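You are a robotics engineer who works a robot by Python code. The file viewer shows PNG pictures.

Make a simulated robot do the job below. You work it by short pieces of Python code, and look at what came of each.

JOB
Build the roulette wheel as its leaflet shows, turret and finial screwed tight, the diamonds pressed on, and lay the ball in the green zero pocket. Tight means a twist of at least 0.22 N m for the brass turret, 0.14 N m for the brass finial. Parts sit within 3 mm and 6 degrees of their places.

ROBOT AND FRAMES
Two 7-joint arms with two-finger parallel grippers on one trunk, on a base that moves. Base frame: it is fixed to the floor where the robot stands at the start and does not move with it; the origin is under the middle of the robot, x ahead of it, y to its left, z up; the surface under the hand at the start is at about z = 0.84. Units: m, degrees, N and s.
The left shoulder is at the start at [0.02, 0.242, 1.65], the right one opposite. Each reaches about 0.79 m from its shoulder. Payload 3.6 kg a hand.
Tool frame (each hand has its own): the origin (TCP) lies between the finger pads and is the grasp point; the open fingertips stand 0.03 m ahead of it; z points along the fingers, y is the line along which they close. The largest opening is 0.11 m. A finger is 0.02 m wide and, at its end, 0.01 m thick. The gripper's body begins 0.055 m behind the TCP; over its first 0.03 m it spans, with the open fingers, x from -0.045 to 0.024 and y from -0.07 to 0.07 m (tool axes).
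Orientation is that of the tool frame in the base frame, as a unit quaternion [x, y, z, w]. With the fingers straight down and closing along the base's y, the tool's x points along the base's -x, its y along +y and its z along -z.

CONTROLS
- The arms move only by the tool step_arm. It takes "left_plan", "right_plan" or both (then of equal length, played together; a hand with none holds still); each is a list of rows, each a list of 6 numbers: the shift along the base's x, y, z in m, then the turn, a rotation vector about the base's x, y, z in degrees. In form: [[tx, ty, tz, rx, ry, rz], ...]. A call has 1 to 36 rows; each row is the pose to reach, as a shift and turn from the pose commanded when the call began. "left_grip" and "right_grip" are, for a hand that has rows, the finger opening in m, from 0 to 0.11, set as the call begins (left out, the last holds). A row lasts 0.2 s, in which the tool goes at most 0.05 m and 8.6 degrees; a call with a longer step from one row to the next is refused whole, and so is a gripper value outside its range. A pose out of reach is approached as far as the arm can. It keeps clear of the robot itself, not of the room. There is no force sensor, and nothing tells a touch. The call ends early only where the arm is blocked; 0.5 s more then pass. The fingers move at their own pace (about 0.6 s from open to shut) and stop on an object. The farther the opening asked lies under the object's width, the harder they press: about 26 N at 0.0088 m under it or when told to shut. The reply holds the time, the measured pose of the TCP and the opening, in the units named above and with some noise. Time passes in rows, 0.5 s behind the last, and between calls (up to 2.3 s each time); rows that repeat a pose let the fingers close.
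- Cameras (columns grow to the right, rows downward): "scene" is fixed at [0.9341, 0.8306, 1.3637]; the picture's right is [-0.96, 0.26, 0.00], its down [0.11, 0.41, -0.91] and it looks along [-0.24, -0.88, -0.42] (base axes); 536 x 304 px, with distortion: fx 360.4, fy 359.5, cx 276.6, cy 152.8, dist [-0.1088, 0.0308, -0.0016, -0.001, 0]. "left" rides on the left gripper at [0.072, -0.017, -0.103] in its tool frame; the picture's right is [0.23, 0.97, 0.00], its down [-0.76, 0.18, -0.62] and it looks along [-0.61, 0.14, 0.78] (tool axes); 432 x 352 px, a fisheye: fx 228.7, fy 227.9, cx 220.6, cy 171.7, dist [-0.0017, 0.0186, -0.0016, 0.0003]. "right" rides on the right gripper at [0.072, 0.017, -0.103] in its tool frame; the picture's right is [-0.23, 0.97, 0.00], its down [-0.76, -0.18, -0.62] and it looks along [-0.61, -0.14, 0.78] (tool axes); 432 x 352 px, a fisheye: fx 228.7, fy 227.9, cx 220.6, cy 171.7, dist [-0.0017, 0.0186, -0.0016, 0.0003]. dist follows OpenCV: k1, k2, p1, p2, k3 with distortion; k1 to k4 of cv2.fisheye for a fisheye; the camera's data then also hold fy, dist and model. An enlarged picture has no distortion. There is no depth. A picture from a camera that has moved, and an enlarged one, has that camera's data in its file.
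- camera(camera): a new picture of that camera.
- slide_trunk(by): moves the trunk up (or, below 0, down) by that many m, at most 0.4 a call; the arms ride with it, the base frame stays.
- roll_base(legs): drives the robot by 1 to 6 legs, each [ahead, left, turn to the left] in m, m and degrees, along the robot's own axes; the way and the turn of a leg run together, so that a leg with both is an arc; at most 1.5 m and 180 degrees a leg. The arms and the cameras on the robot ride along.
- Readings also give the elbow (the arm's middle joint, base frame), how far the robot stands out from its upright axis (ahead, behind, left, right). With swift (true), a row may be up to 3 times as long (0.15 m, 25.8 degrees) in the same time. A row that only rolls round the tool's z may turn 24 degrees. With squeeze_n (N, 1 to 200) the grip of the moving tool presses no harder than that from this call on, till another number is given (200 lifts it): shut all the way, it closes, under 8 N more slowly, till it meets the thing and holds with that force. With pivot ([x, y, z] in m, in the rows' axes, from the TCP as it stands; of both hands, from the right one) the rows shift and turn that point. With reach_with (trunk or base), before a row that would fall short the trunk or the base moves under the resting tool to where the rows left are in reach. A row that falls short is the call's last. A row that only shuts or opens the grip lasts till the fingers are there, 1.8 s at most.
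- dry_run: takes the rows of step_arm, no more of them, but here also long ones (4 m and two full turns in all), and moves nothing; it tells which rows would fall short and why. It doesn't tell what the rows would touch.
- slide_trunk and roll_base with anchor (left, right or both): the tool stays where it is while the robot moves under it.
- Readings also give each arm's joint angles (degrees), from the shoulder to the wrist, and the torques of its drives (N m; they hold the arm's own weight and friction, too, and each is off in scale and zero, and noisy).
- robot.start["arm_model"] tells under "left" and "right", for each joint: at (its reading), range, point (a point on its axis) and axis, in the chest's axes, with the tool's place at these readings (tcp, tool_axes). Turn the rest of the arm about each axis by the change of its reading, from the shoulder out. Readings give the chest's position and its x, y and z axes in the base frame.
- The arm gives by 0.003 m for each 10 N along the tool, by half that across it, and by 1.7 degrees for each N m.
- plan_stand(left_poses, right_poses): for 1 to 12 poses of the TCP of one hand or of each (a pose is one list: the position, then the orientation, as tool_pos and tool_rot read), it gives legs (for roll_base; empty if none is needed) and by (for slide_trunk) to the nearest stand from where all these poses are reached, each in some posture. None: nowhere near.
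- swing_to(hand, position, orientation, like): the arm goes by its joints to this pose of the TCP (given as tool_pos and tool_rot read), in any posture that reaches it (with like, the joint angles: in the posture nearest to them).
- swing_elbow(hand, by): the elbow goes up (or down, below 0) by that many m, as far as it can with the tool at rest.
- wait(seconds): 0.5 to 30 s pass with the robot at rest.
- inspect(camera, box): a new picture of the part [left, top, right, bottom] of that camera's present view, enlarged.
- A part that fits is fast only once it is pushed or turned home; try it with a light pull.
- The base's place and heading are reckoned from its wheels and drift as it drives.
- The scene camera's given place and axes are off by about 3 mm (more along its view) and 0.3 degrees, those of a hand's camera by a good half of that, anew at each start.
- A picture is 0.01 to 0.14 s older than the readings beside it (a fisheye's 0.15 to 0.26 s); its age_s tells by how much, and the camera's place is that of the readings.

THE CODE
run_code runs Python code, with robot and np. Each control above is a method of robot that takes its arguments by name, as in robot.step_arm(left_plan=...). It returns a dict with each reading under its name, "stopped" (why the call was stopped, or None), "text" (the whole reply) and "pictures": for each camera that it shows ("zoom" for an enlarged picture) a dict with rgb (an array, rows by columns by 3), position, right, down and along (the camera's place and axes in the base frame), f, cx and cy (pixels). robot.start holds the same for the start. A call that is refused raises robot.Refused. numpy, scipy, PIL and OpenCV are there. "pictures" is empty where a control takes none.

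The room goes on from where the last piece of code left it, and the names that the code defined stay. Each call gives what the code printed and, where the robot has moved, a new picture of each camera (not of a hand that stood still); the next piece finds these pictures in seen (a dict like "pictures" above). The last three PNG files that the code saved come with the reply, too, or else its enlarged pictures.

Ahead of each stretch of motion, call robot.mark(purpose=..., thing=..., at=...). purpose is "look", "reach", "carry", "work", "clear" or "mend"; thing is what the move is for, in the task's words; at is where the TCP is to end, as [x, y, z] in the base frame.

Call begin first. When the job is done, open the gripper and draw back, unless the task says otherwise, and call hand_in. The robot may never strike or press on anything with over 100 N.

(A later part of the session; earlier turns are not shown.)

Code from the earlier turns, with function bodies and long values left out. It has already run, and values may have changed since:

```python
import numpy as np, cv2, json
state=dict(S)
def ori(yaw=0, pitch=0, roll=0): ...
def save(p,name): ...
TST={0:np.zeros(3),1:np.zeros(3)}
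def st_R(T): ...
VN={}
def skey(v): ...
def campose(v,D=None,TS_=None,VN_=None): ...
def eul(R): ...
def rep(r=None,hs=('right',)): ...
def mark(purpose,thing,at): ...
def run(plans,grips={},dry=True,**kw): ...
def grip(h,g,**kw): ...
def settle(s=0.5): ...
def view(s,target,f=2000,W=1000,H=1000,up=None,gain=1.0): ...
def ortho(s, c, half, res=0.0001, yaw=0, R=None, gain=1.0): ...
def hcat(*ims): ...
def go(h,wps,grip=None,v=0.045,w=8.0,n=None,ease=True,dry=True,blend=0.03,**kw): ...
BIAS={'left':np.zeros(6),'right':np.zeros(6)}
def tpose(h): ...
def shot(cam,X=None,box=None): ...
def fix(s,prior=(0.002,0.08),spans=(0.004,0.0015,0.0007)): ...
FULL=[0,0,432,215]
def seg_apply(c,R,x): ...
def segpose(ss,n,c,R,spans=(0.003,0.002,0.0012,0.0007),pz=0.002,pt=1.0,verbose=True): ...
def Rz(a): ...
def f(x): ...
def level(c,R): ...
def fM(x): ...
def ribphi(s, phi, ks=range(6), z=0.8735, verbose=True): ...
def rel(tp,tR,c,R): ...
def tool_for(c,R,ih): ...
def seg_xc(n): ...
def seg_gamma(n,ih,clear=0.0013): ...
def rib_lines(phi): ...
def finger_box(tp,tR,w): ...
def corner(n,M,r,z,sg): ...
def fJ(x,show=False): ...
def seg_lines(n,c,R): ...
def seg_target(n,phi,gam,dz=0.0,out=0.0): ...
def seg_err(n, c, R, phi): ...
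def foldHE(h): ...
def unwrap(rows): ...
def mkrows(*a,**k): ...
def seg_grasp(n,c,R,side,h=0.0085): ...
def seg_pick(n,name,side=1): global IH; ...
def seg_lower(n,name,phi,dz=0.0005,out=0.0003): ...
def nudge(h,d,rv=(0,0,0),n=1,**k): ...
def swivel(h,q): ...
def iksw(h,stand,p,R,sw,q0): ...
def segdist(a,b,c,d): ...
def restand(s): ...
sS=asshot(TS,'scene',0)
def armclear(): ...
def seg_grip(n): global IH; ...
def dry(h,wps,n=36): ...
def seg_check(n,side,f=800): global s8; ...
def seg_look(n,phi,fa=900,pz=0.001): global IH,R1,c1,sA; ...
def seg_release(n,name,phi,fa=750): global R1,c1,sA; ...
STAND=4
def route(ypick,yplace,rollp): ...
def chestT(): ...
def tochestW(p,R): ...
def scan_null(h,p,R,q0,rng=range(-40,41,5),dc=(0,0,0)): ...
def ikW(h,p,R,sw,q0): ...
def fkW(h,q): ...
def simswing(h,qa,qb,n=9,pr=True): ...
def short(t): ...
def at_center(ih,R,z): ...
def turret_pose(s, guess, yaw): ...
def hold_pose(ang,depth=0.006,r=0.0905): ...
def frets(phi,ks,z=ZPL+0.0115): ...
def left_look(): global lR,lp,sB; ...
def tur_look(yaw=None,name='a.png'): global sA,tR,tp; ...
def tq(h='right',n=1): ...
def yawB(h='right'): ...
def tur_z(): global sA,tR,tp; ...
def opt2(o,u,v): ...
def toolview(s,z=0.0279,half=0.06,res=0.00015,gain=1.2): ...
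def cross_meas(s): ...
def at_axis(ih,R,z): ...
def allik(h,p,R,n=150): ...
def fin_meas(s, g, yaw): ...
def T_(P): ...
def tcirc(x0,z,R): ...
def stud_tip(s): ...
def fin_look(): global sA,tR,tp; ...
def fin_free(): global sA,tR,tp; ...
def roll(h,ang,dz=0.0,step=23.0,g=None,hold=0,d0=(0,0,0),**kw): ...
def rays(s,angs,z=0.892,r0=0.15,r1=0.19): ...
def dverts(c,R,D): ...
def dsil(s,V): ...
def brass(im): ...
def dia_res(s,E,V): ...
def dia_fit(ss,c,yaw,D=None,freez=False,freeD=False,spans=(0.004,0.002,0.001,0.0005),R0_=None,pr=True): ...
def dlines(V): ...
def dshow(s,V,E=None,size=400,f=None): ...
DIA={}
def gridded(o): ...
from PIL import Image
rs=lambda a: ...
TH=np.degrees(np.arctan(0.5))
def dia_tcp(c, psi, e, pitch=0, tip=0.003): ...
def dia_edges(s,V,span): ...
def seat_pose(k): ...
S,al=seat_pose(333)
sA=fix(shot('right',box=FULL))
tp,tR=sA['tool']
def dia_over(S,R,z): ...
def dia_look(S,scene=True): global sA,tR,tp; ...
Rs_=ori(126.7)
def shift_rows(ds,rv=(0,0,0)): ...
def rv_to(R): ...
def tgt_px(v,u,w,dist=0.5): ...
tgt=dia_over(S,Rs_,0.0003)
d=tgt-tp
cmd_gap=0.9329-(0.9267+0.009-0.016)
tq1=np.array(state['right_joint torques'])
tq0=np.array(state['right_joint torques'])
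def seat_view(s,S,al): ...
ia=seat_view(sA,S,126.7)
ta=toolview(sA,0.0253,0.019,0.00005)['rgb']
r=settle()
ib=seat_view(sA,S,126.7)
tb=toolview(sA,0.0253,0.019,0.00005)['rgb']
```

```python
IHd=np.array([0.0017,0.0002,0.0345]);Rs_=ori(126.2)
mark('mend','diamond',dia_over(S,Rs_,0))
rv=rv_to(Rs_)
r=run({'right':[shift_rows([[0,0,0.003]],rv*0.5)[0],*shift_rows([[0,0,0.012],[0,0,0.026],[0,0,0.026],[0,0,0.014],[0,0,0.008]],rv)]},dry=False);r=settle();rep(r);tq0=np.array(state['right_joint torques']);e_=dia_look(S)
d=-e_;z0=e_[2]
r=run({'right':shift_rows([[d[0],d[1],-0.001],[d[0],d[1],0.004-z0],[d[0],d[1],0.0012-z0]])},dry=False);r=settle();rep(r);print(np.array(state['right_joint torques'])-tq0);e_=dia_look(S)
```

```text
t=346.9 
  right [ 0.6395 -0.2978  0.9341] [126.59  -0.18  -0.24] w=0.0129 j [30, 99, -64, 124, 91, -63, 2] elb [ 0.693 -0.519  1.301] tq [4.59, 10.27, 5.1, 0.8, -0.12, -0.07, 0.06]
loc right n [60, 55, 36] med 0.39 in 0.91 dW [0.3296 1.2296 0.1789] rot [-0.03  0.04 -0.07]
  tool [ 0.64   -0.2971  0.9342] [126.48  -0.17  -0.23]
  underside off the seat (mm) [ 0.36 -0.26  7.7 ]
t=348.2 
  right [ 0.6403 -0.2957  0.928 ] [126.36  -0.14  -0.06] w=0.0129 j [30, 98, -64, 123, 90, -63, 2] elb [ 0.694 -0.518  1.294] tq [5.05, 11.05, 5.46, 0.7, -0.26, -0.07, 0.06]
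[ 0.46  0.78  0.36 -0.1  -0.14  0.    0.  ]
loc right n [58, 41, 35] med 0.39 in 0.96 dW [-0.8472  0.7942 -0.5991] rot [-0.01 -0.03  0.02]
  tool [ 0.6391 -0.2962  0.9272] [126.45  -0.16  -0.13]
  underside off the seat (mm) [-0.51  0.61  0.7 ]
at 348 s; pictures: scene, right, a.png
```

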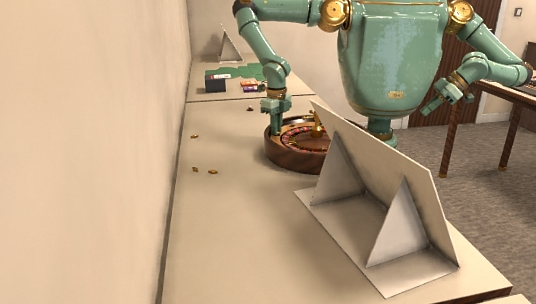

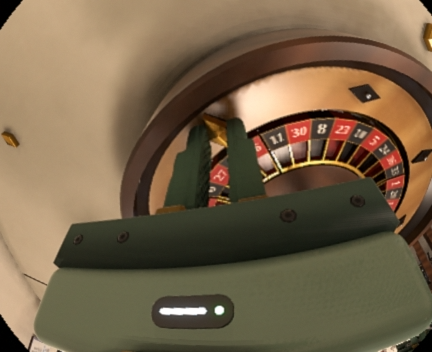

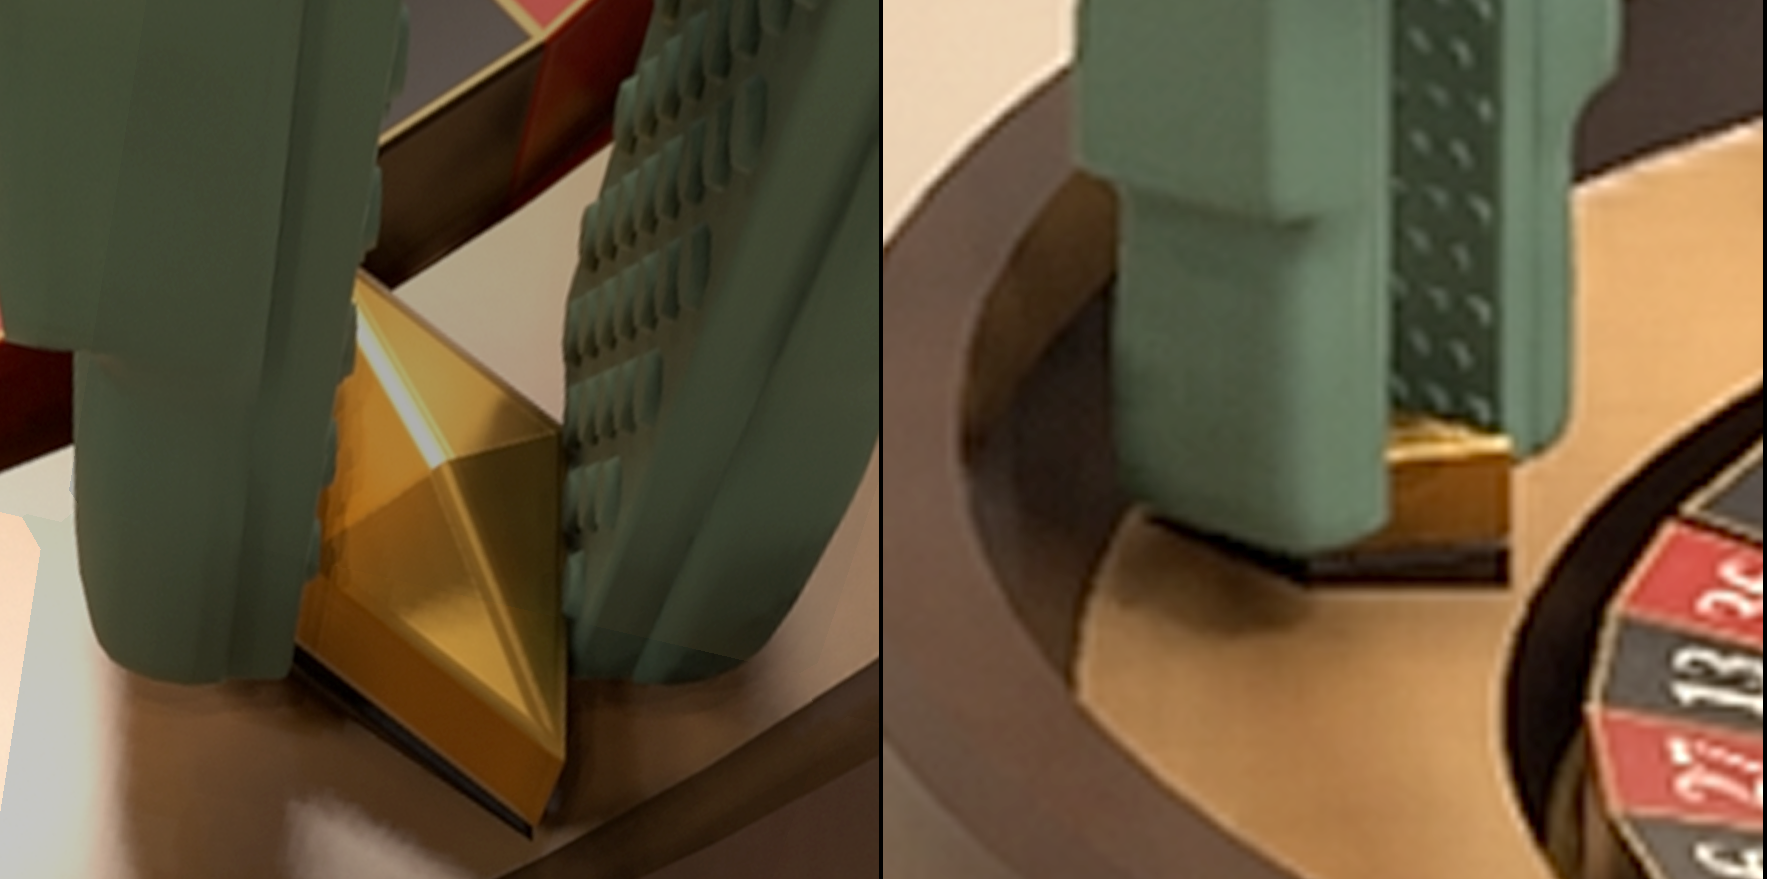

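```python
IHd=np.array([0.0021,0.0002,0.0345]);dx=np.array([-0.0004,0.0005,0])
r=run({'right':shift_rows([dx+[0,0,-0.003],dx+[0,0,-0.006],dx+[0,0,-0.008],dx+[0,0,-0.008],dx+[0,0,-0.005],dx+[0,0,-0.0025]])},dry=False);r=settle();rep(r);print(np.array(state['right_joint torques'])-tq0)
e_=dia_look(S);sP=sA;ia=seat_view(sA,S,126.7);ta=toolview(sA,0.0253,0.019,0.00005)['rgb']
r=run({'right':shift_rows([[0,0,0]],(0,0,-2.5))},dry=False);print(state['right_joint torques']);r=settle();rep(r);e_=dia_look(S);ib=seat_view(sA,S,126.7);tb=toolview(sA,0.0253,0.019,0.00005)['rgb']
save(np.vstack([hcat(ia,ib),hcat(ta,tb)]),'b.png')
```

```text
t=350.1 
  right [ 0.6387 -0.2958  0.9256] [126.42  -0.31  -0.3 ] w=0.0129 j [29, 98, -64, 123, 89, -63, 2] elb [ 0.694 -0.516  1.295] tq [4.31, 9.39, 4.94, 0.33, -0.35, 0.05, 0.08]
[-0.28 -0.88 -0.16 -0.47 -0.23  0.12  0.02]
loc right n [58, 41, 35] med 0.47 in 0.95 dW [-0.0703  0.1344  0.0166] rot [0.   0.05 0.05]
  tool [ 0.6393 -0.2965  0.9263] [126.45  -0.25  -0.24]
  underside off the seat (mm) [-0.07 -0.02 -0.26]
[4.09, 8.9, 5.02, 1.24, 0.08, 0.4, 0.41]
t=351.2 
  right [ 0.6397 -0.2959  0.9277] [124.58  -0.29  -0.32] w=0.0130 j [29, 98, -64, 123, 89, -63, 4] elb [ 0.694 -0.516  1.295] tq [4.45, 9.23, 4.72, 1.17, 0.16, 0.52, 0.39]
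loc right n [62, 40, 36] med 0.39 in 0.96 dW [-0.6809 -0.4892 -1.5501] rot [-0.02  0.02 -0.02]
  tool [ 0.6392 -0.2965  0.9261] [124.51  -0.33  -0.33]
  underside off the seat (mm) [-0.13 -0.12 -0.39]
at 351 s; pictures: scene, a.png, b.png
```

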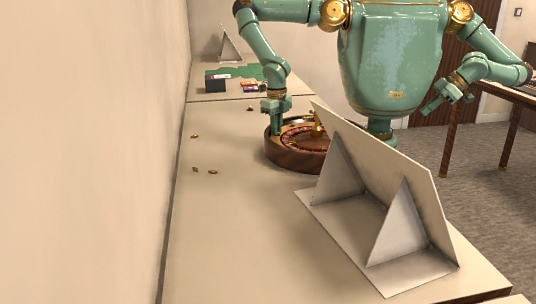

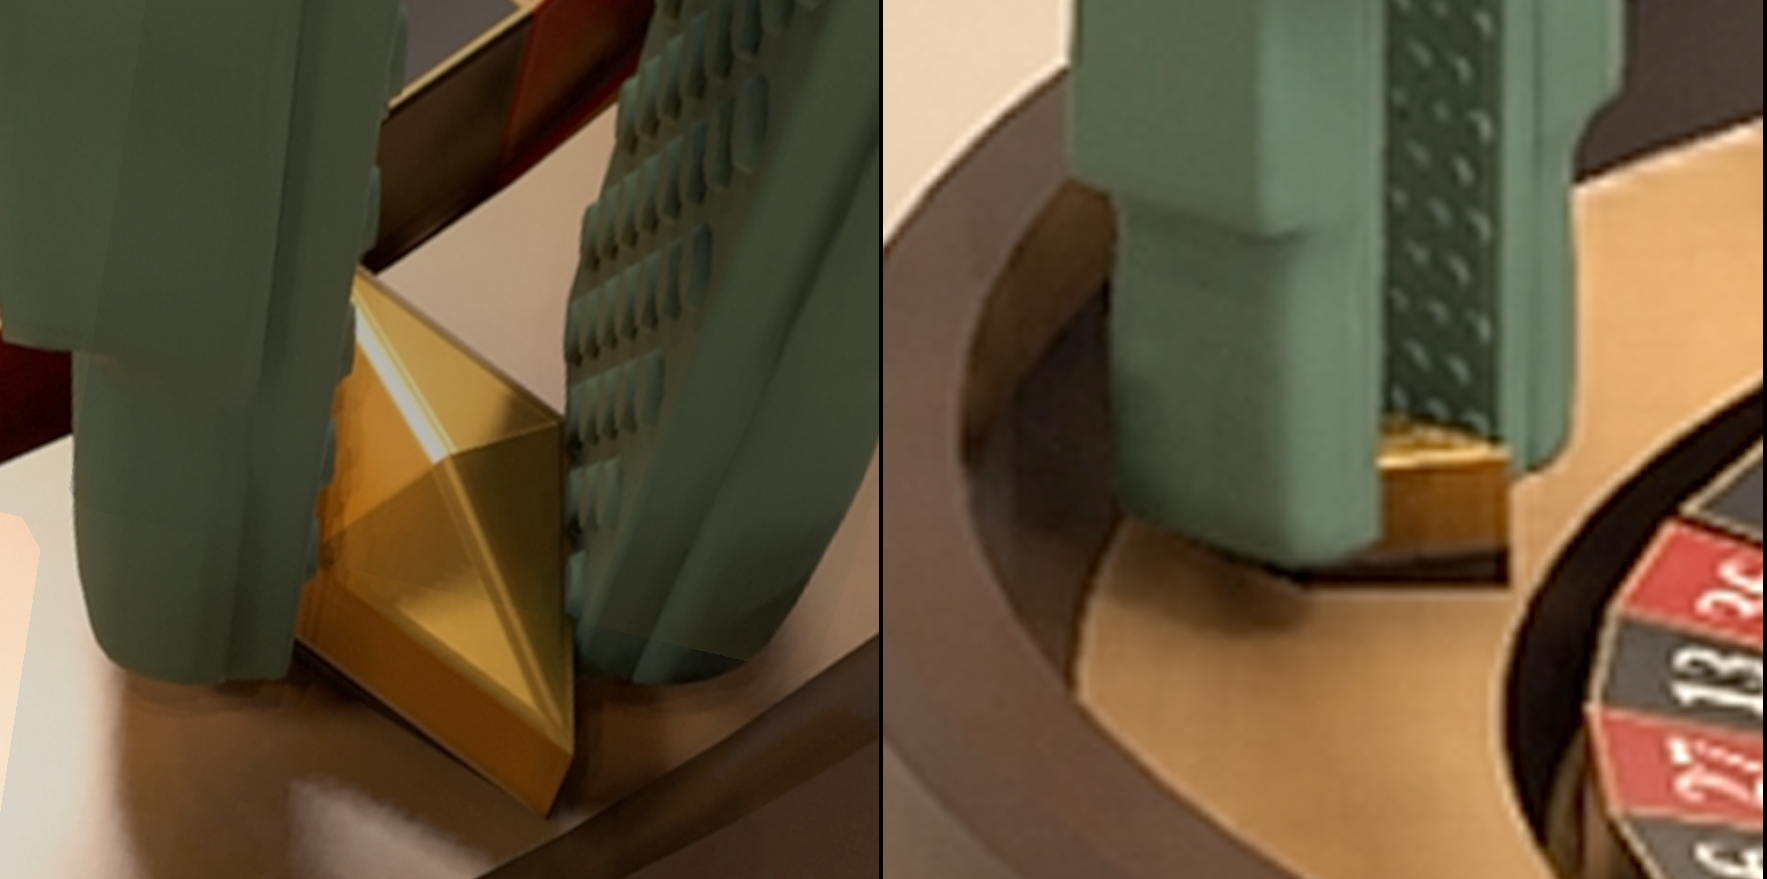

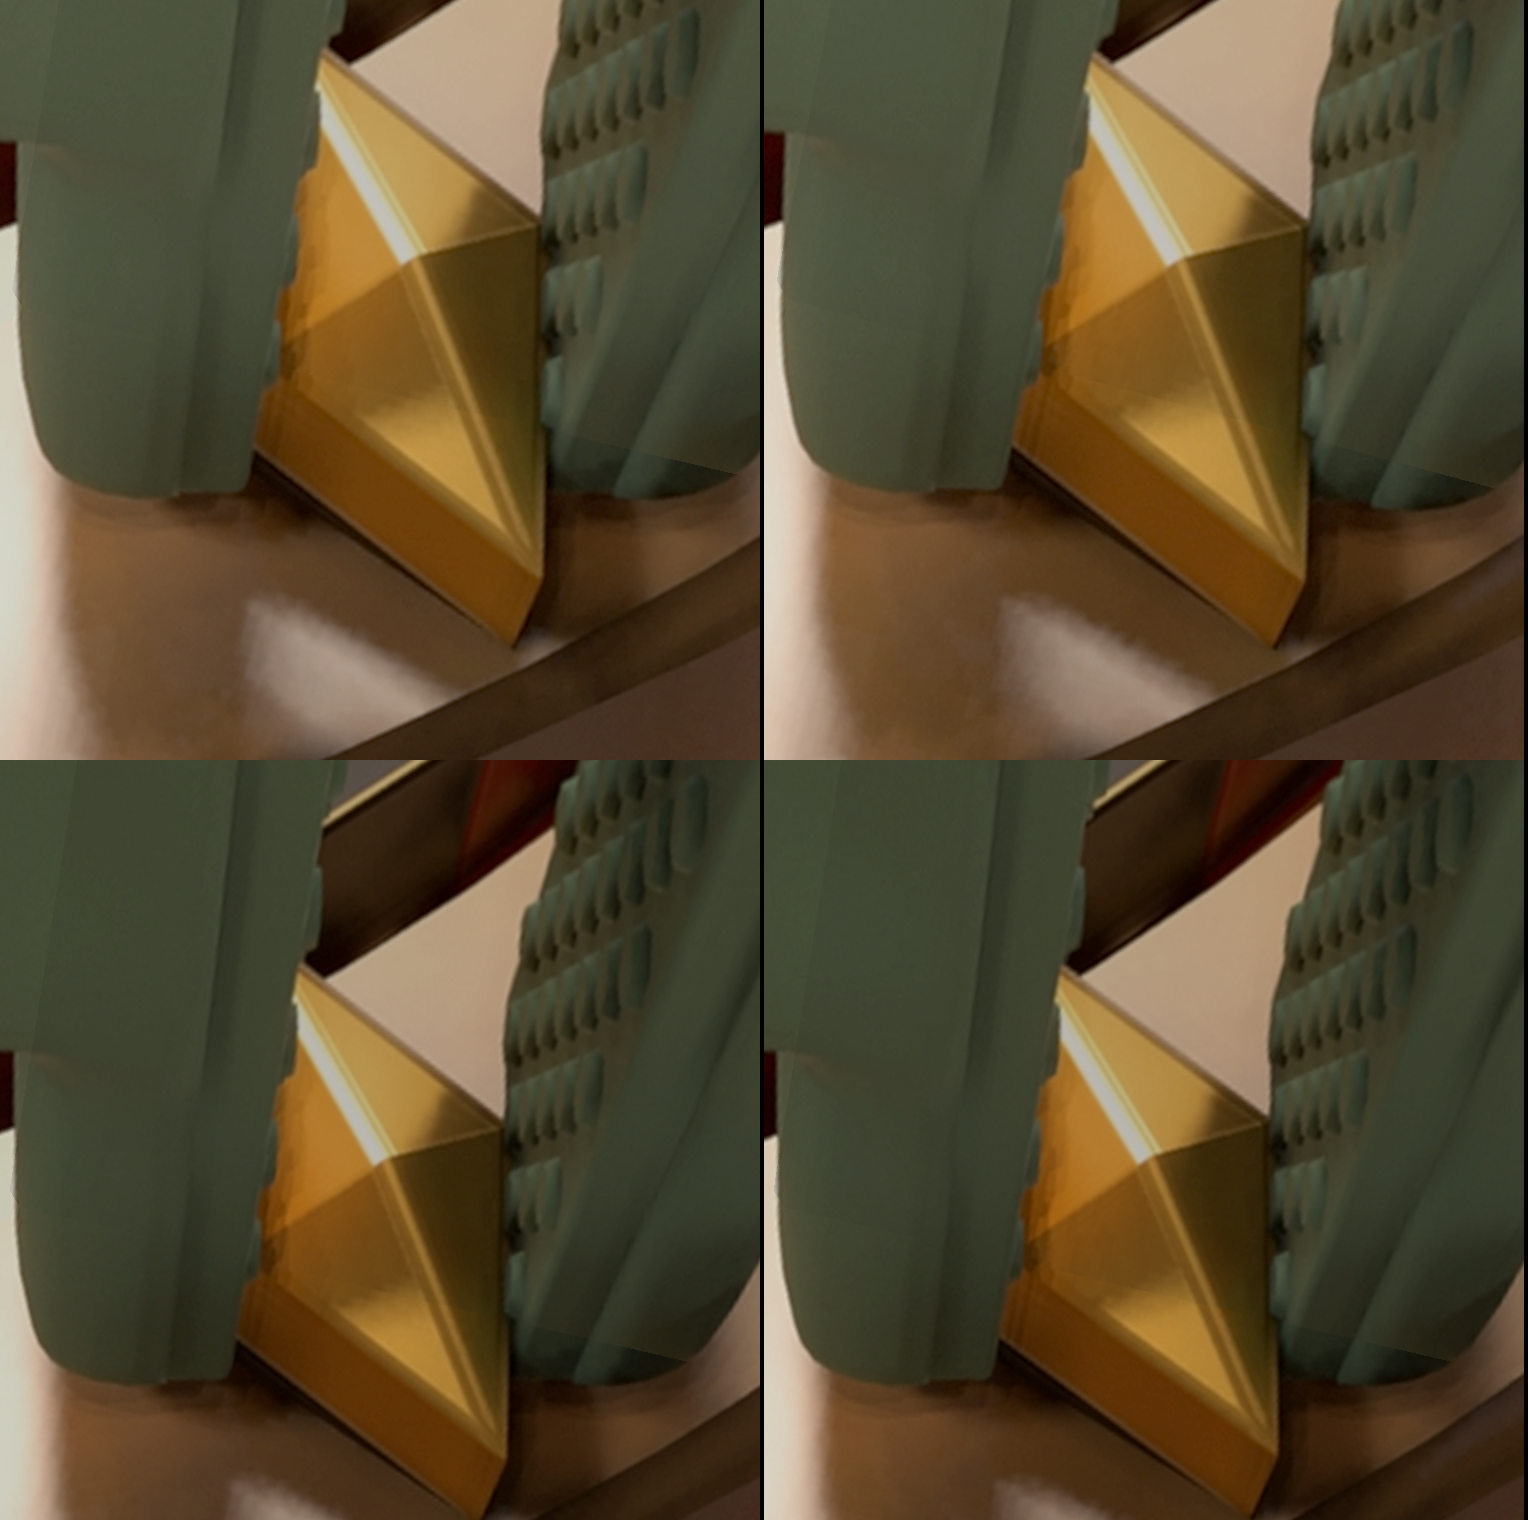

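```python
def release_lift(g=0.0175,h=0.006):
    return run({'right':shift_rows([[0,0,0]]*3+[[0,0,0.002],[0,0,h]])},{'right':g},dry=False)
mark('clear','diamond',tp+[0,0,0.045])
p,R=tp.copy(),tR
r=release_lift(0.018,0.012)
c,y=DIA['d1'];g,Rg=dia_tcp(c,y-TH,0.005,6,0.0033);hv=g+[-0.003,0,0.04];print(g,eul(Rg))
mark('reach','diamond',hv)
r=go('right',[(p+[0,0,0.05],ori(122)),(np.array([0.74,-0.38,0.975]),ori(55,3)),(np.array([0.84,-0.455,0.945]),ori(-5,6)),(hv+[-0.02,0,0.01],Rg),(hv,Rg)],grip=0.026,w=8.4) if False else None
wps=[(p+[0,0,0.05],ori(122)),(np.array([0.74,-0.38,0.975]),ori(55,3)),(np.array([0.84,-0.455,0.945]),ori(-5,6)),(hv+[-0.02,0,0.01],Rg),(hv,Rg)]
r=settle();sA=fix(shot('right',box=FULL));tp,tR=sA['tool'];save(hcat(seat_view(sA,S,126.7),view(sA,S,2500,760,760,gain=1.3)['rgb']),'a.png')
r=go('right',wps,grip=0.024,w=8.4);BIAS['right']=np.zeros(6);r=settle();rep(r)
s26=shot('right',box=FULL)
o=ortho(s26,c+[0,0,0.008],0.022,0.00005,yaw=y-TH,gain=1.2);save(o['rgb'],'b.png')
```

```text
[ 0.9071 -0.4787  0.8739] [-11.18   6.    -0.  ]
loc right n [60, 51, 38] med 0.39 in 0.93 dW [-0.3863  1.2893  0.4149] rot [ 0.06 -0.01  0.03]
  tool [ 0.639  -0.2963  0.937 ] [124.03  -0.36  -0.31]
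t=358.4 
  right [ 0.9044 -0.4795  0.9134] [-11.36   6.08   0.09] w=0.0237 j [33, 102, -91, 69, 141, -42, 50] elb [ 0.689 -0.538  1.306] tq [0.88, 15.39, 3.09, -3.19, -0.2, 0.0, 0.08]
at 358 s; pictures: scene, right, a.png, b.png
```

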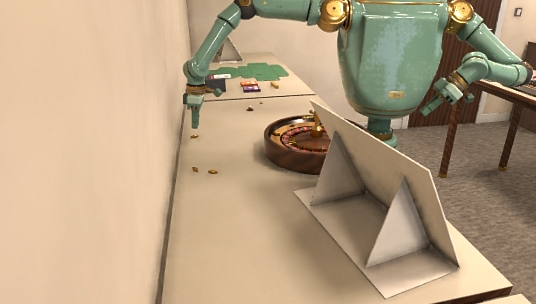

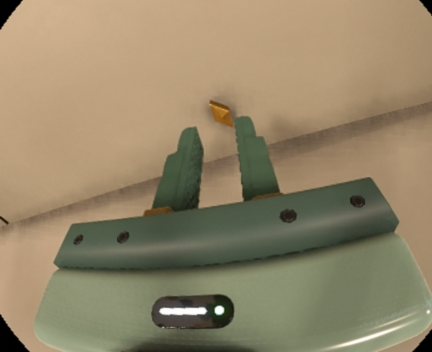

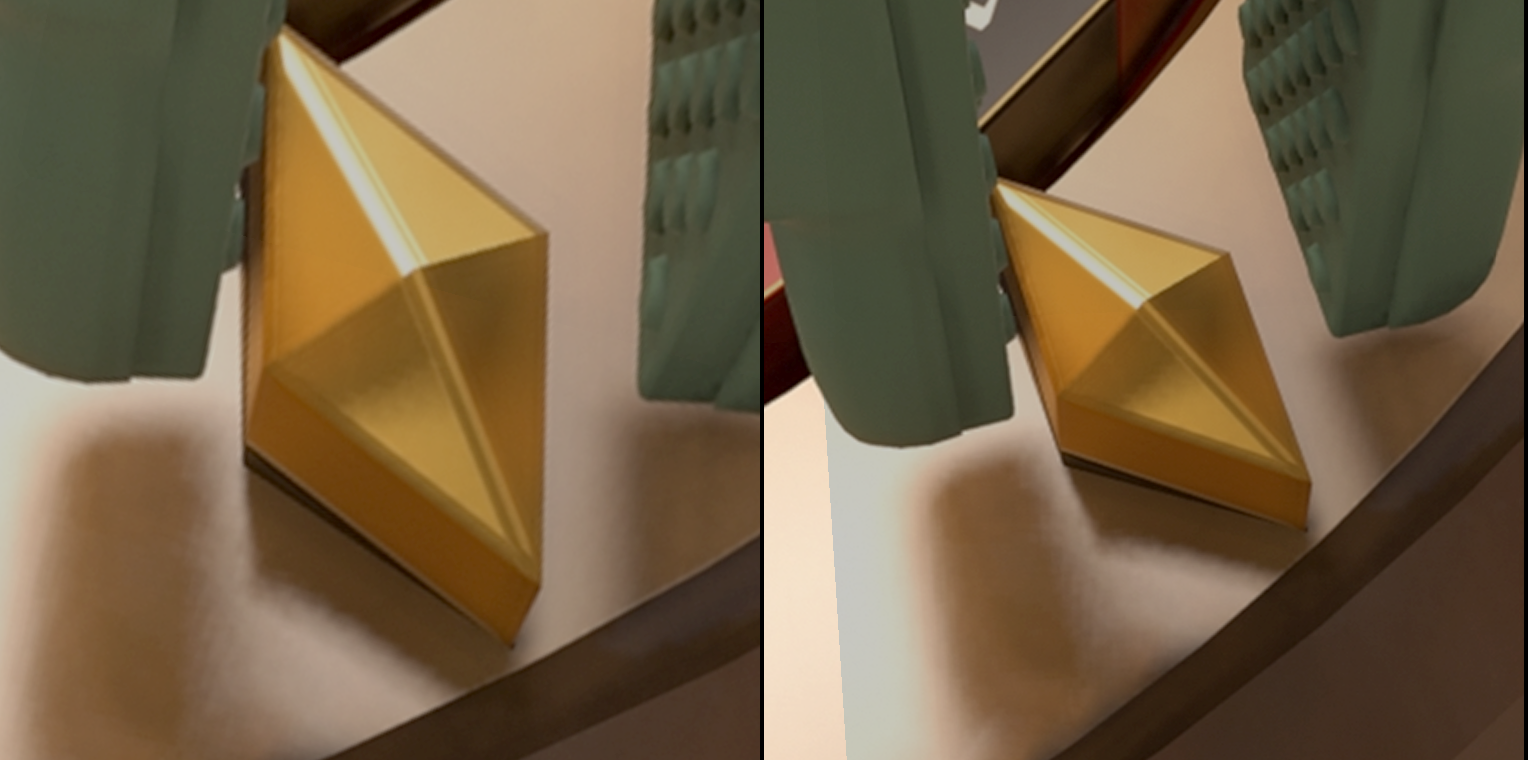

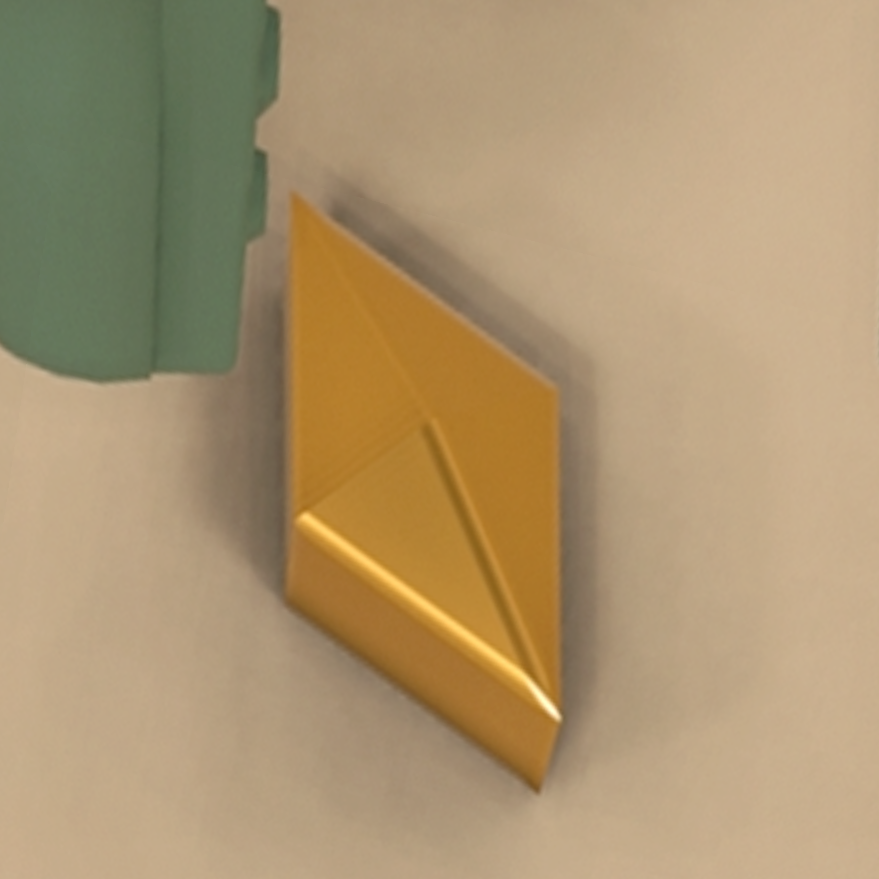

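```python
def dia_from(o,a,b,L=0.02995):
    # a,b: the two sharp top corners in a level ortho; returns the underside's centre and the long axis' direction
    cam=campose(o['s'])[0];A,B=opt2(o,*a),opt2(o,*b);k=L/np.linalg.norm(A-B);A,B=cam+(A-cam)*k,cam+(B-cam)*k
    c=(A+B)/2-[0,0,0.008];y=np.degrees(np.arctan2(*(A-B)[1::-1]));print('  diamond',c.round(5),'yaw %.2f'%y);return c,y
c,y=dia_from(o,(294,192),(563,721))
g,Rg=dia_tcp(c,y-TH,0.005,6,0.0033);mark('reach','diamond',g)
p,R=s26['tool'];r=go('right',[(g+[0,0,0.012],Rg),(g,Rg)],v=0.02,blend=0.005);r=settle();rep(r)
def grasp_look(c):
    global sG,o
    sG=shot('right',box=FULL);tp,tR=sG['tool'];o=ortho(sG,c+[0,0,0.008],0.022,0.00005,yaw=eul(tR)[0],gain=1.2);save(o['rgb'],'a.png')
grasp_look(c)
tp,tR=sG['tool'];sc=shot('scene',[tp+[-0.1,0,-0.05],tp+[0.1,0,0.28]]);VN[skey(sc)]=VN[skey(sS)]
save(view(sc,tp+[0,0,0.11],3200,700,900,gain=1.2)['rgb'],'b.png')
```

```text
diamond [ 0.9152 -0.4799  0.8395] yaw 15.78
t=360.2 
  right [ 0.9069 -0.4775  0.8727] [-10.83   6.08  -0.02] w=0.0237 j [33, 95, -95, 62, 146, -40, 45] elb [ 0.693 -0.523  1.27 ] tq [1.71, 15.54, 2.34, -3.42, -0.13, -0.02, 0.09]
at 360 s; pictures: scene, right, a.png, b.png
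```

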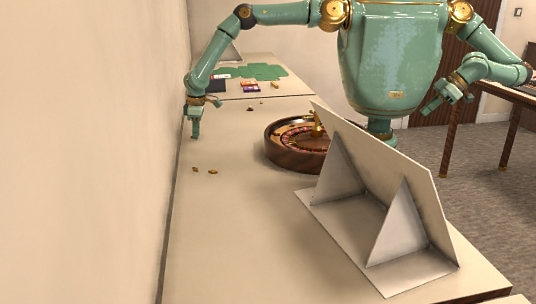

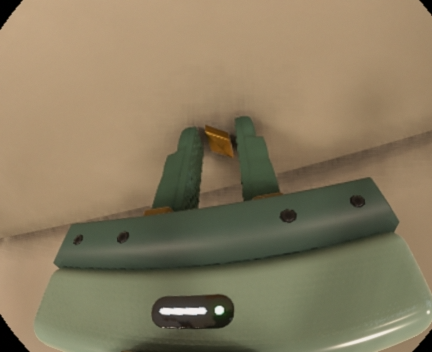

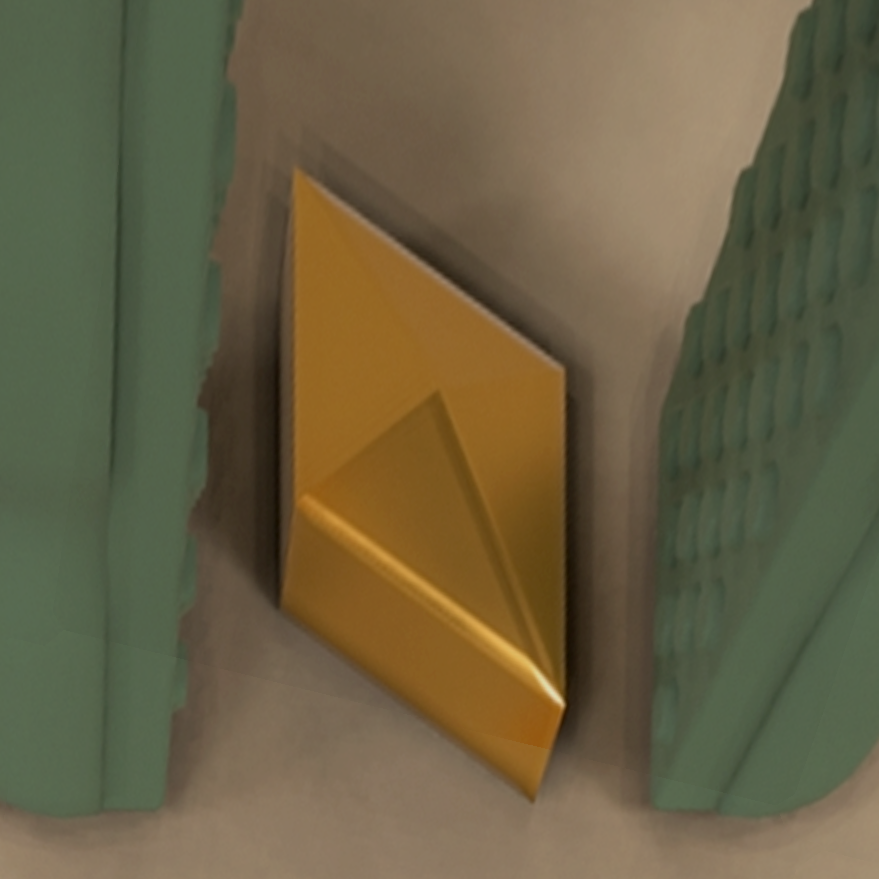

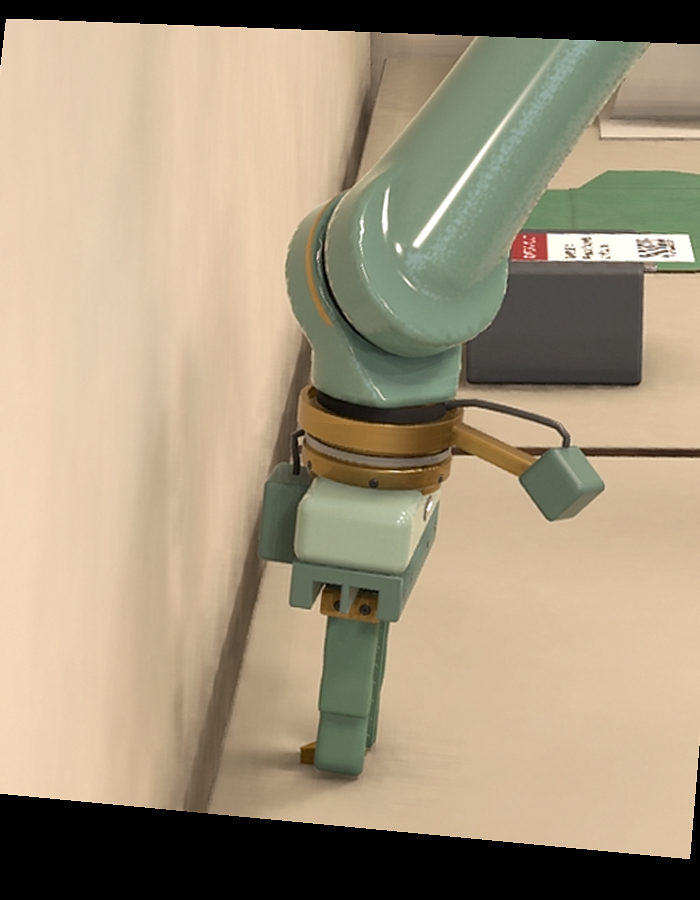

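```python
def dia_grasp(a,b):
    global IHd,RHd,sH
    c,y=dia_from(o,a,b);tp,tR=sG['tool'];ih=tR.inv().apply(c-tp);print('  in hand before closing',(ih*1000).round(2),'tips over the table %.1f'%((tp+tR.apply([0,0,0.0298])-c)[2]*1000))
    grip('right',0.0);IHd=np.array([ih[0],0.0002,ih[2]]);print('  w',state['right_gripper_width'])
    return c,y
def hand_ortho(s,pitch):
    # level view (as the diamond lay) in the plane of its top corners
    tp,tR=s['tool'];Rl=tR*(ori(0,pitch).inv()*ori(0));u=tp+tR.apply(IHd)
    return ortho(s,u+Rl.apply([0,0,-0.008]),0.022,0.00005,R=(Rl.apply([0,-1,0]),Rl.apply([-1,0,0])),gain=1.3)
c,y=dia_grasp((296,168),(566,707));PIT=6
S,al=seat_pose(18);Rs_=ori(al-TH,PIT);gs=dia_over(S,Rs_,0);print(gs,eul(Rs_))
p,R=sG['tool'];mark('carry','diamond',gs)
wps=[(p+[-0.012,0,0.04],R),(np.array([0.82,-0.40,0.965]),ori(10,6)),(np.array([0.70,-0.25,0.975]),ori(65,6)),(gs+[0,0,0.045],Rs_),(gs+[0,0,0.016],Rs_)]
r=go('right',wps,v=0.04,blend=0.015);r=settle();rep(r)
def seat_look(S):
    global sA,tp,tR,oh
    sA=fix(shot('right',box=FULL));tp,tR=sA['tool'];u=tp+tR.apply(IHd);print('  underside off the seat (mm)',((u-S)*1000).round(2))
    oh=hand_ortho(sA,PIT);save(hcat(oh['rgb'],ortho(sA,S,0.022,0.00005,yaw=eul(Rs_)[0],gain=1.5)['rgb']),'a.png');return u-S
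e_=seat_look(S)
```

```text
diamond [ 0.9148 -0.4793  0.8403] yaw 15.78
  in hand before closing [-4.66 -0.27 33.12] tips over the table 2.8
  w 0.0129
[ 0.6477 -0.1979  0.9245] [81.7  6.   0. ]
t=365.0 
  right [ 0.6492 -0.1985  0.9421] [81.45  5.86  0.32] w=0.0129 j [30, 84, -49, 112, 94, -77, 48] elb [ 0.695 -0.483  1.233] tq [7.75, 10.71, 6.29, 1.17, -0.12, -0.05, 0.09]
loc right n [82, 29, 24] med 0.28 in 0.98 dW [-0.7004  1.4874 -0.0148] rot [-0.02  0.01  0.02]
  tool [ 0.6485 -0.197   0.942 ] [81.47  5.84  0.33]
  underside off the seat (mm) [ 0.61  0.77 17.53]
at 365 s; pictures: scene, right, a.png
```

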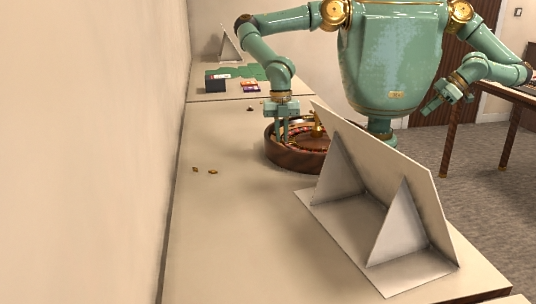

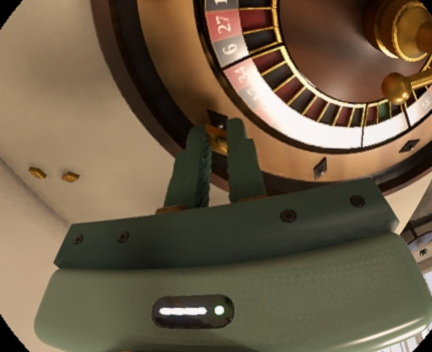

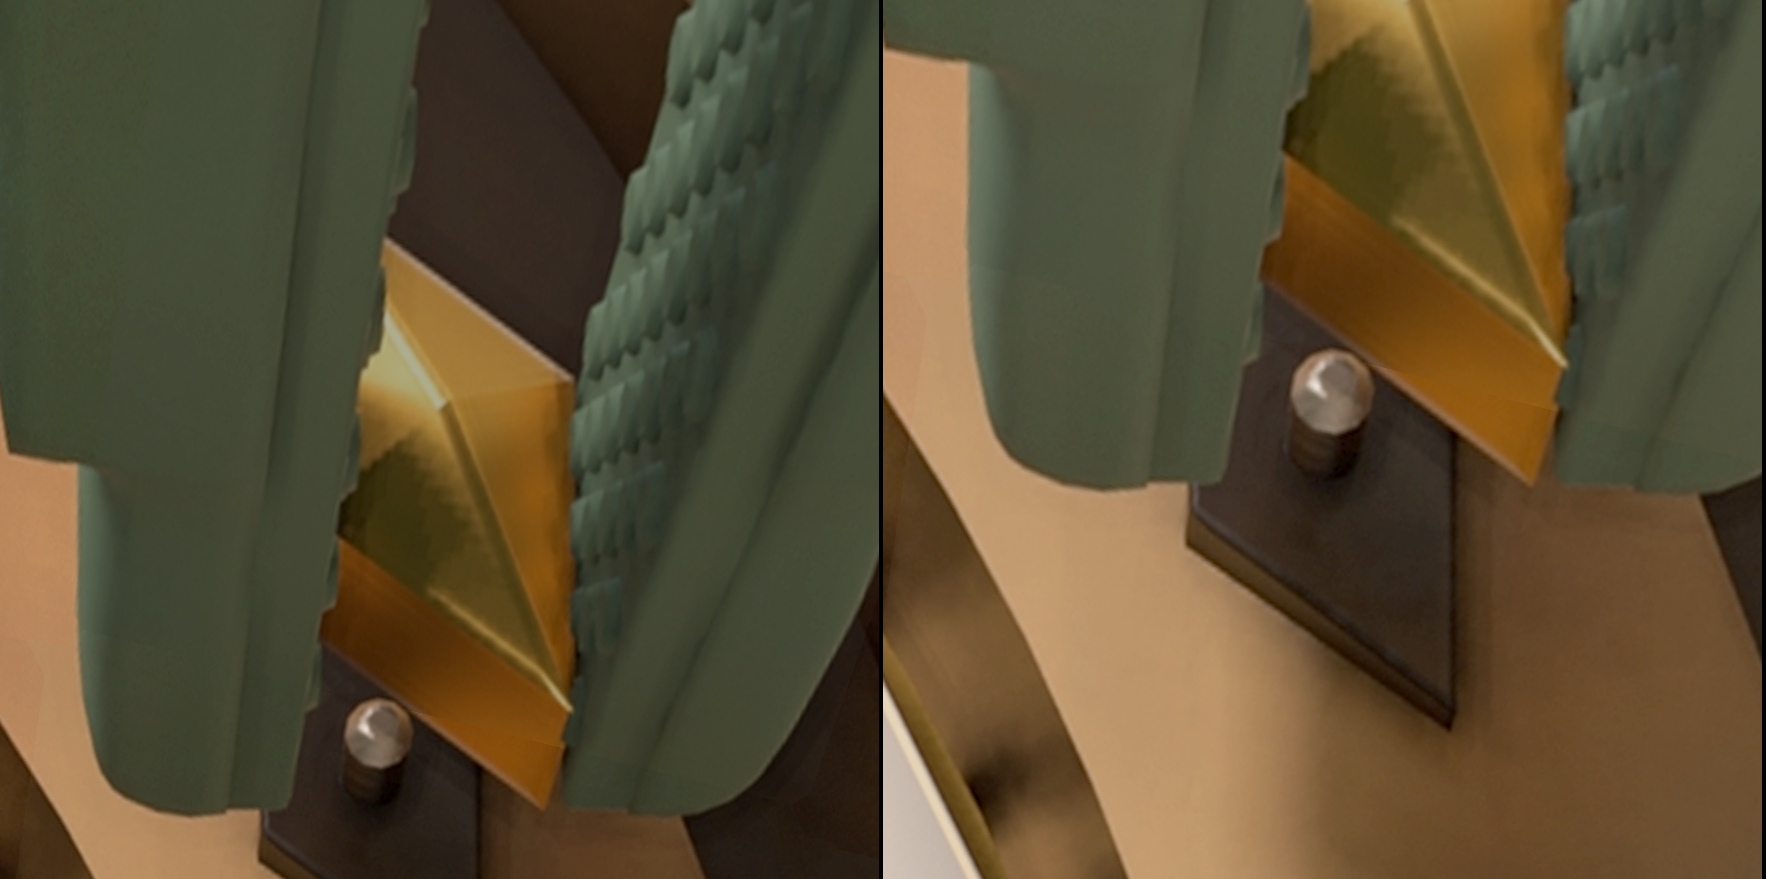

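```python
def dia_on(S):
    global tq0
    tq0=np.array(state['right_joint torques']);rv=rv_to(Rs_);d=dia_over(S,Rs_,0)-tp;mark('work','diamond',tp+d)
    zs=[z for z in (0.012,0.007,0.0035) if z<-d[2]-0.003]+[0.0006]
    run({'right':shift_rows([[d[0],d[1],d[2]+z] for z in zs],rv)},dry=False);r=settle();print('  dtq',(np.array(state['right_joint torques'])-tq0).round(2));return seat_look(S)
def dia_press(S,e,tw=-1.5,depth=0.007):
    z=-e[2];rows=shift_rows([[0,0,z-0.003],[0,0,z-depth],[0,0,z-depth],[0,0,z-0.004],[0,0,z-0.0016]])
    p,R=tp,tR;piv=st_R(TST[STAND]).T@(tR.apply(IHd));rows.append(rows[-1][:3]+[0,0,float(tw)])
    run({'right':rows},dry=False,pivot=[float(x) for x in piv]);dq=np.array(state['right_joint torques'])-tq0;print('  dtq',dq.round(2),'twist resisted with %.2f N m'%dq[6]);return dq[6]
IHd=IHd+[0.00025,0,0]
e_=dia_on(S)
if e_[2]<0.0016: k=dia_press(S,e_);r=settle();rep(r);e_=seat_look(S)
```

```text
dtq [-0.72 -1.34 -0.53 -0.02 -0.03  0.01 -0.01]
loc right n [69, 24, 17] med 0.31 in 0.98 dW [ 0.2827  0.2967 -0.2522] rot [-0.02 -0.01  0.  ]
  tool [ 0.6474 -0.1984  0.9253] [82.02  6.23 -0.23]
  underside off the seat (mm) [-0.24 -0.66  0.85]
  dtq [-0.93 -2.29 -0.7  -0.78 -0.14  0.33  0.28] twist resisted with 0.28 N m
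t=368.4 
  right [ 0.647  -0.1982  0.9239] [81.12  6.06 -0.48] w=0.0130 j [29, 82, -50, 111, 91, -75, 49] elb [ 0.694 -0.478  1.226] tq [6.85, 8.44, 5.76, 0.66, -0.17, 0.4, 0.28]
loc right n [68, 23, 17] med 0.28 in 0.99 dW [0.4446 0.1834 1.1288] rot [-0.    0.02 -0.03]
  tool [ 0.6472 -0.1983  0.9253] [81.08  6.07 -0.45]
  underside off the seat (mm) [-0.21 -0.65  0.74]
at 368 s; pictures: scene, right, a.png
```

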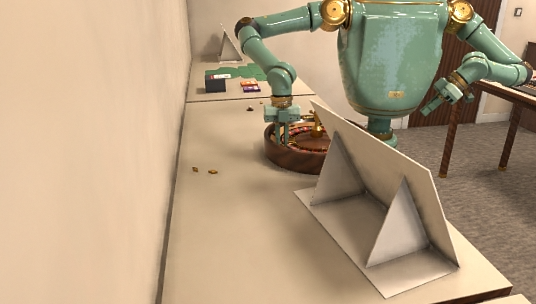

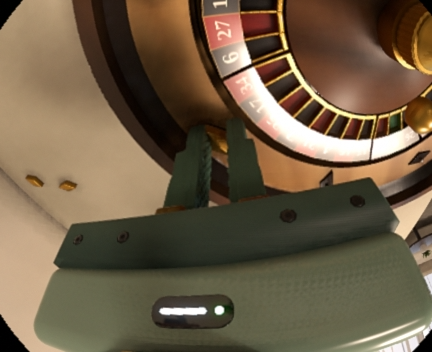

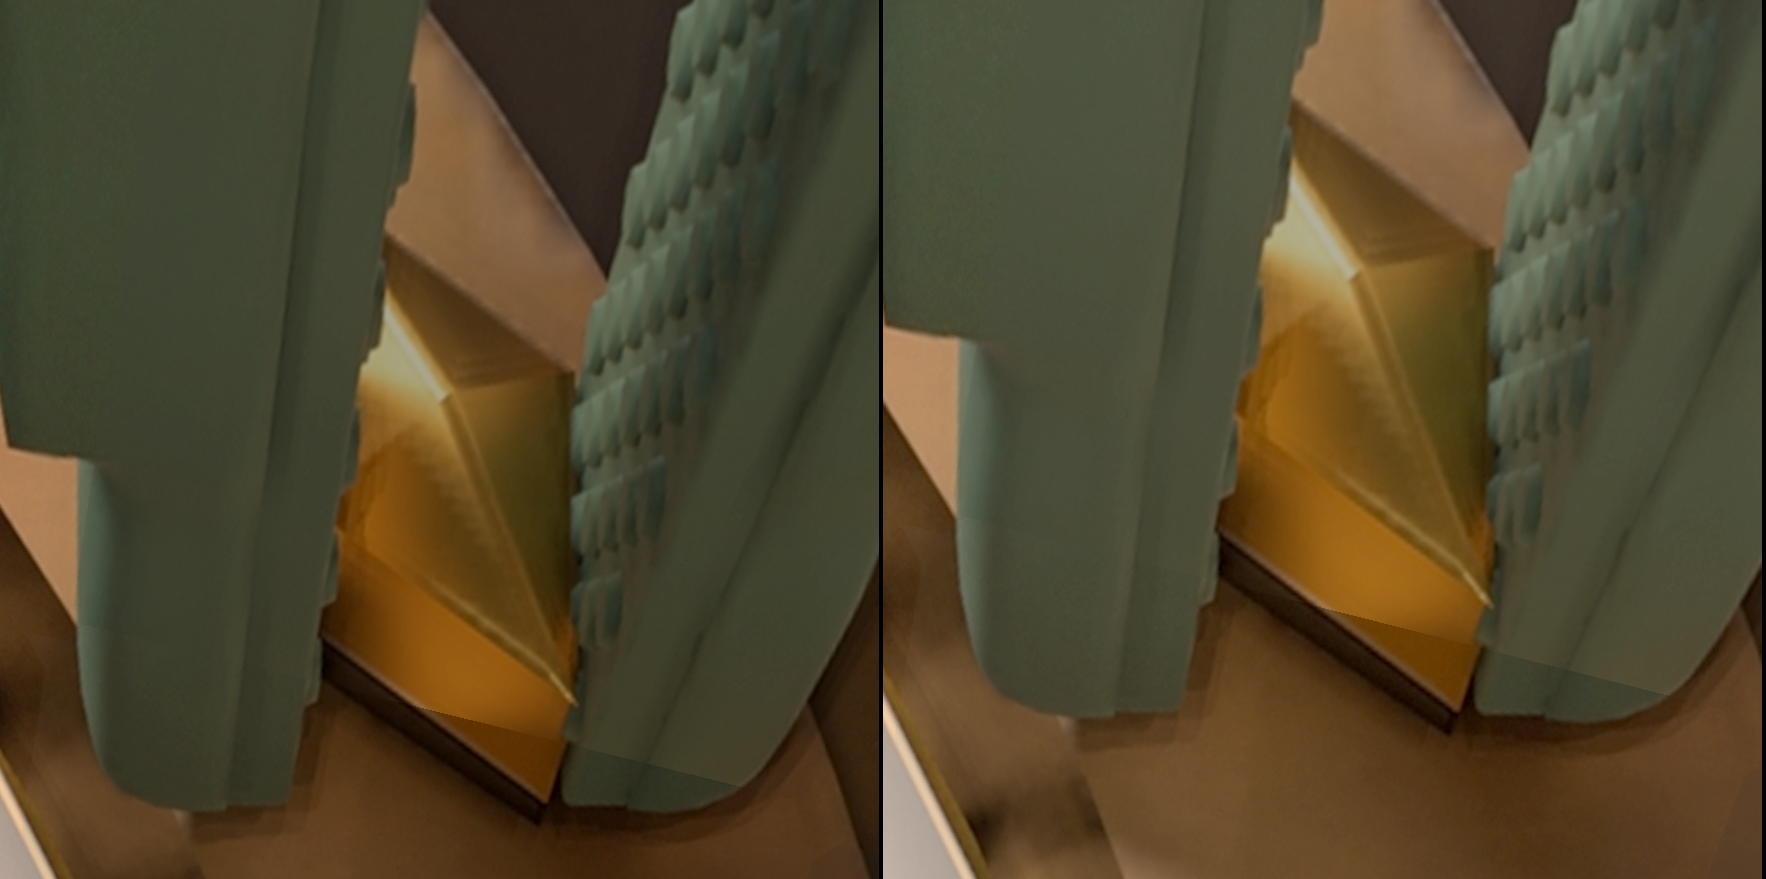

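```python
def dia_let_go(ease=0.0,g=0.017,up=0.045,tw=1.0):
    mark('clear','diamond',tp+[0,0,up])
    if ease>0: run({'right':shift_rows([[0,0,ease]],(0,0,tw))},dry=False)
    run({'right':shift_rows([[0,0,0]]*2+[[0,0,0.002],[0,0,0.008],[0,0,0.022],[0,0,up]])},{'right':g},dry=False)
dia_let_go(0.0015)
r=settle();rep(r);sA=fix(shot('right',box=FULL));tp,tR=sA['tool']
save(hcat(ortho(sA,S,0.019,0.00005,yaw=eul(Rs_)[0],gain=1.4)['rgb'],view(sA,S,2500,760,760,gain=1.3)['rgb']),'a.png')
for d,dy in (('d5',-TH),('d8',-TH),('d7',-TH),('d6',-TH)):
    for k in (0,1):
        for sg in (1,-1):
            psi=DIA[d][1]+sg*TH+180*k;print(d,'sigma',sg,'yaw %.0f'%psi,end=' | ')
    print()
for k in (288,243,198,153,108,63):
    S_,al=seat_pose(k);print(k,S_.round(3),[(sg,round((al+sg*TH+180*m)%360),round(np.cos(np.radians(al+sg*TH+180*m-k)),2)) for sg in(1,-1) for m in (0,1)])
```

```text
t=371.3 
  right [ 0.6479 -0.1973  0.9705] [81.44  6.09 -0.2 ] w=0.0171 j [31, 86, -48, 115, 98, -80, 50] elb [ 0.696 -0.486  1.249] tq [6.96, 9.63, 6.46, 0.92, -0.14, -0.02, 0.08]
loc right n [63, 51, 23] med 0.21 in 1.00 dW [-0.0994 -0.4791 -0.6244] rot [-0.02  0.02 -0.03]
  tool [ 0.6474 -0.198   0.9687] [81.45  6.07 -0.21]
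d5 sigma 1 yaw 87 | d5 sigma -1 yaw 34 | d5 sigma 1 yaw 267 | d5 sigma -1 yaw 214 | 
d8 sigma 1 yaw -18 | d8 sigma -1 yaw -71 | d8 sigma 1 yaw 162 | d8 sigma -1 yaw 109 | 
d7 sigma 1 yaw 59 | d7 sigma -1 yaw 6 | d7 sigma 1 yaw 239 | d7 sigma -1 yaw 186 | 
d6 sigma 1 yaw 28 | d6 sigma -1 yaw -25 | d6 sigma 1 yaw 208 | d6 sigma -1 yaw 155 | 
288 [ 0.558 -0.369  0.892] [(1, 45, np.float64(-0.45)), (1, 225, np.float64(0.45)), (-1, 352, np.float64(0.44)), (-1, 172, np.float64(-0.44))]
243 [ 0.45  -0.361  0.892] [(1, 270, np.float64(0.89)), (1, 90, np.float64(-0.89)), (-1, 217, np.float64(0.9)), (-1, 37, np.float64(-0.9))]
198 [ 0.379 -0.279  0.892] [(1, 315, np.float64(-0.45)), (1, 135, np.float64(0.45)), (-1, 262, np.float64(0.44)), (-1, 82, np.float64(-0.44))]
153 [ 0.387 -0.17   0.892] [(1, 180, np.float64(0.89)), (1, 360, np.float64(-0.89)), (-1, 127, np.float64(0.9)), (-1, 307, np.float64(-0.9))]
108 [ 0.469 -0.099  0.892] [(1, 225, np.float64(-0.45)), (1, 45, np.float64(0.45)), (-1, 172, np.float64(0.44)), (-1, 352, np.float64(-0.44))]
63 [ 0.578 -0.107  0.892] [(1, 90, np.float64(0.89)), (1, 270, np.float64(-0.89)), (-1, 37, np.float64(0.9)), (-1, 217, np.float64(-0.9))]
at 371 s; pictures: scene, right, a.png
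```

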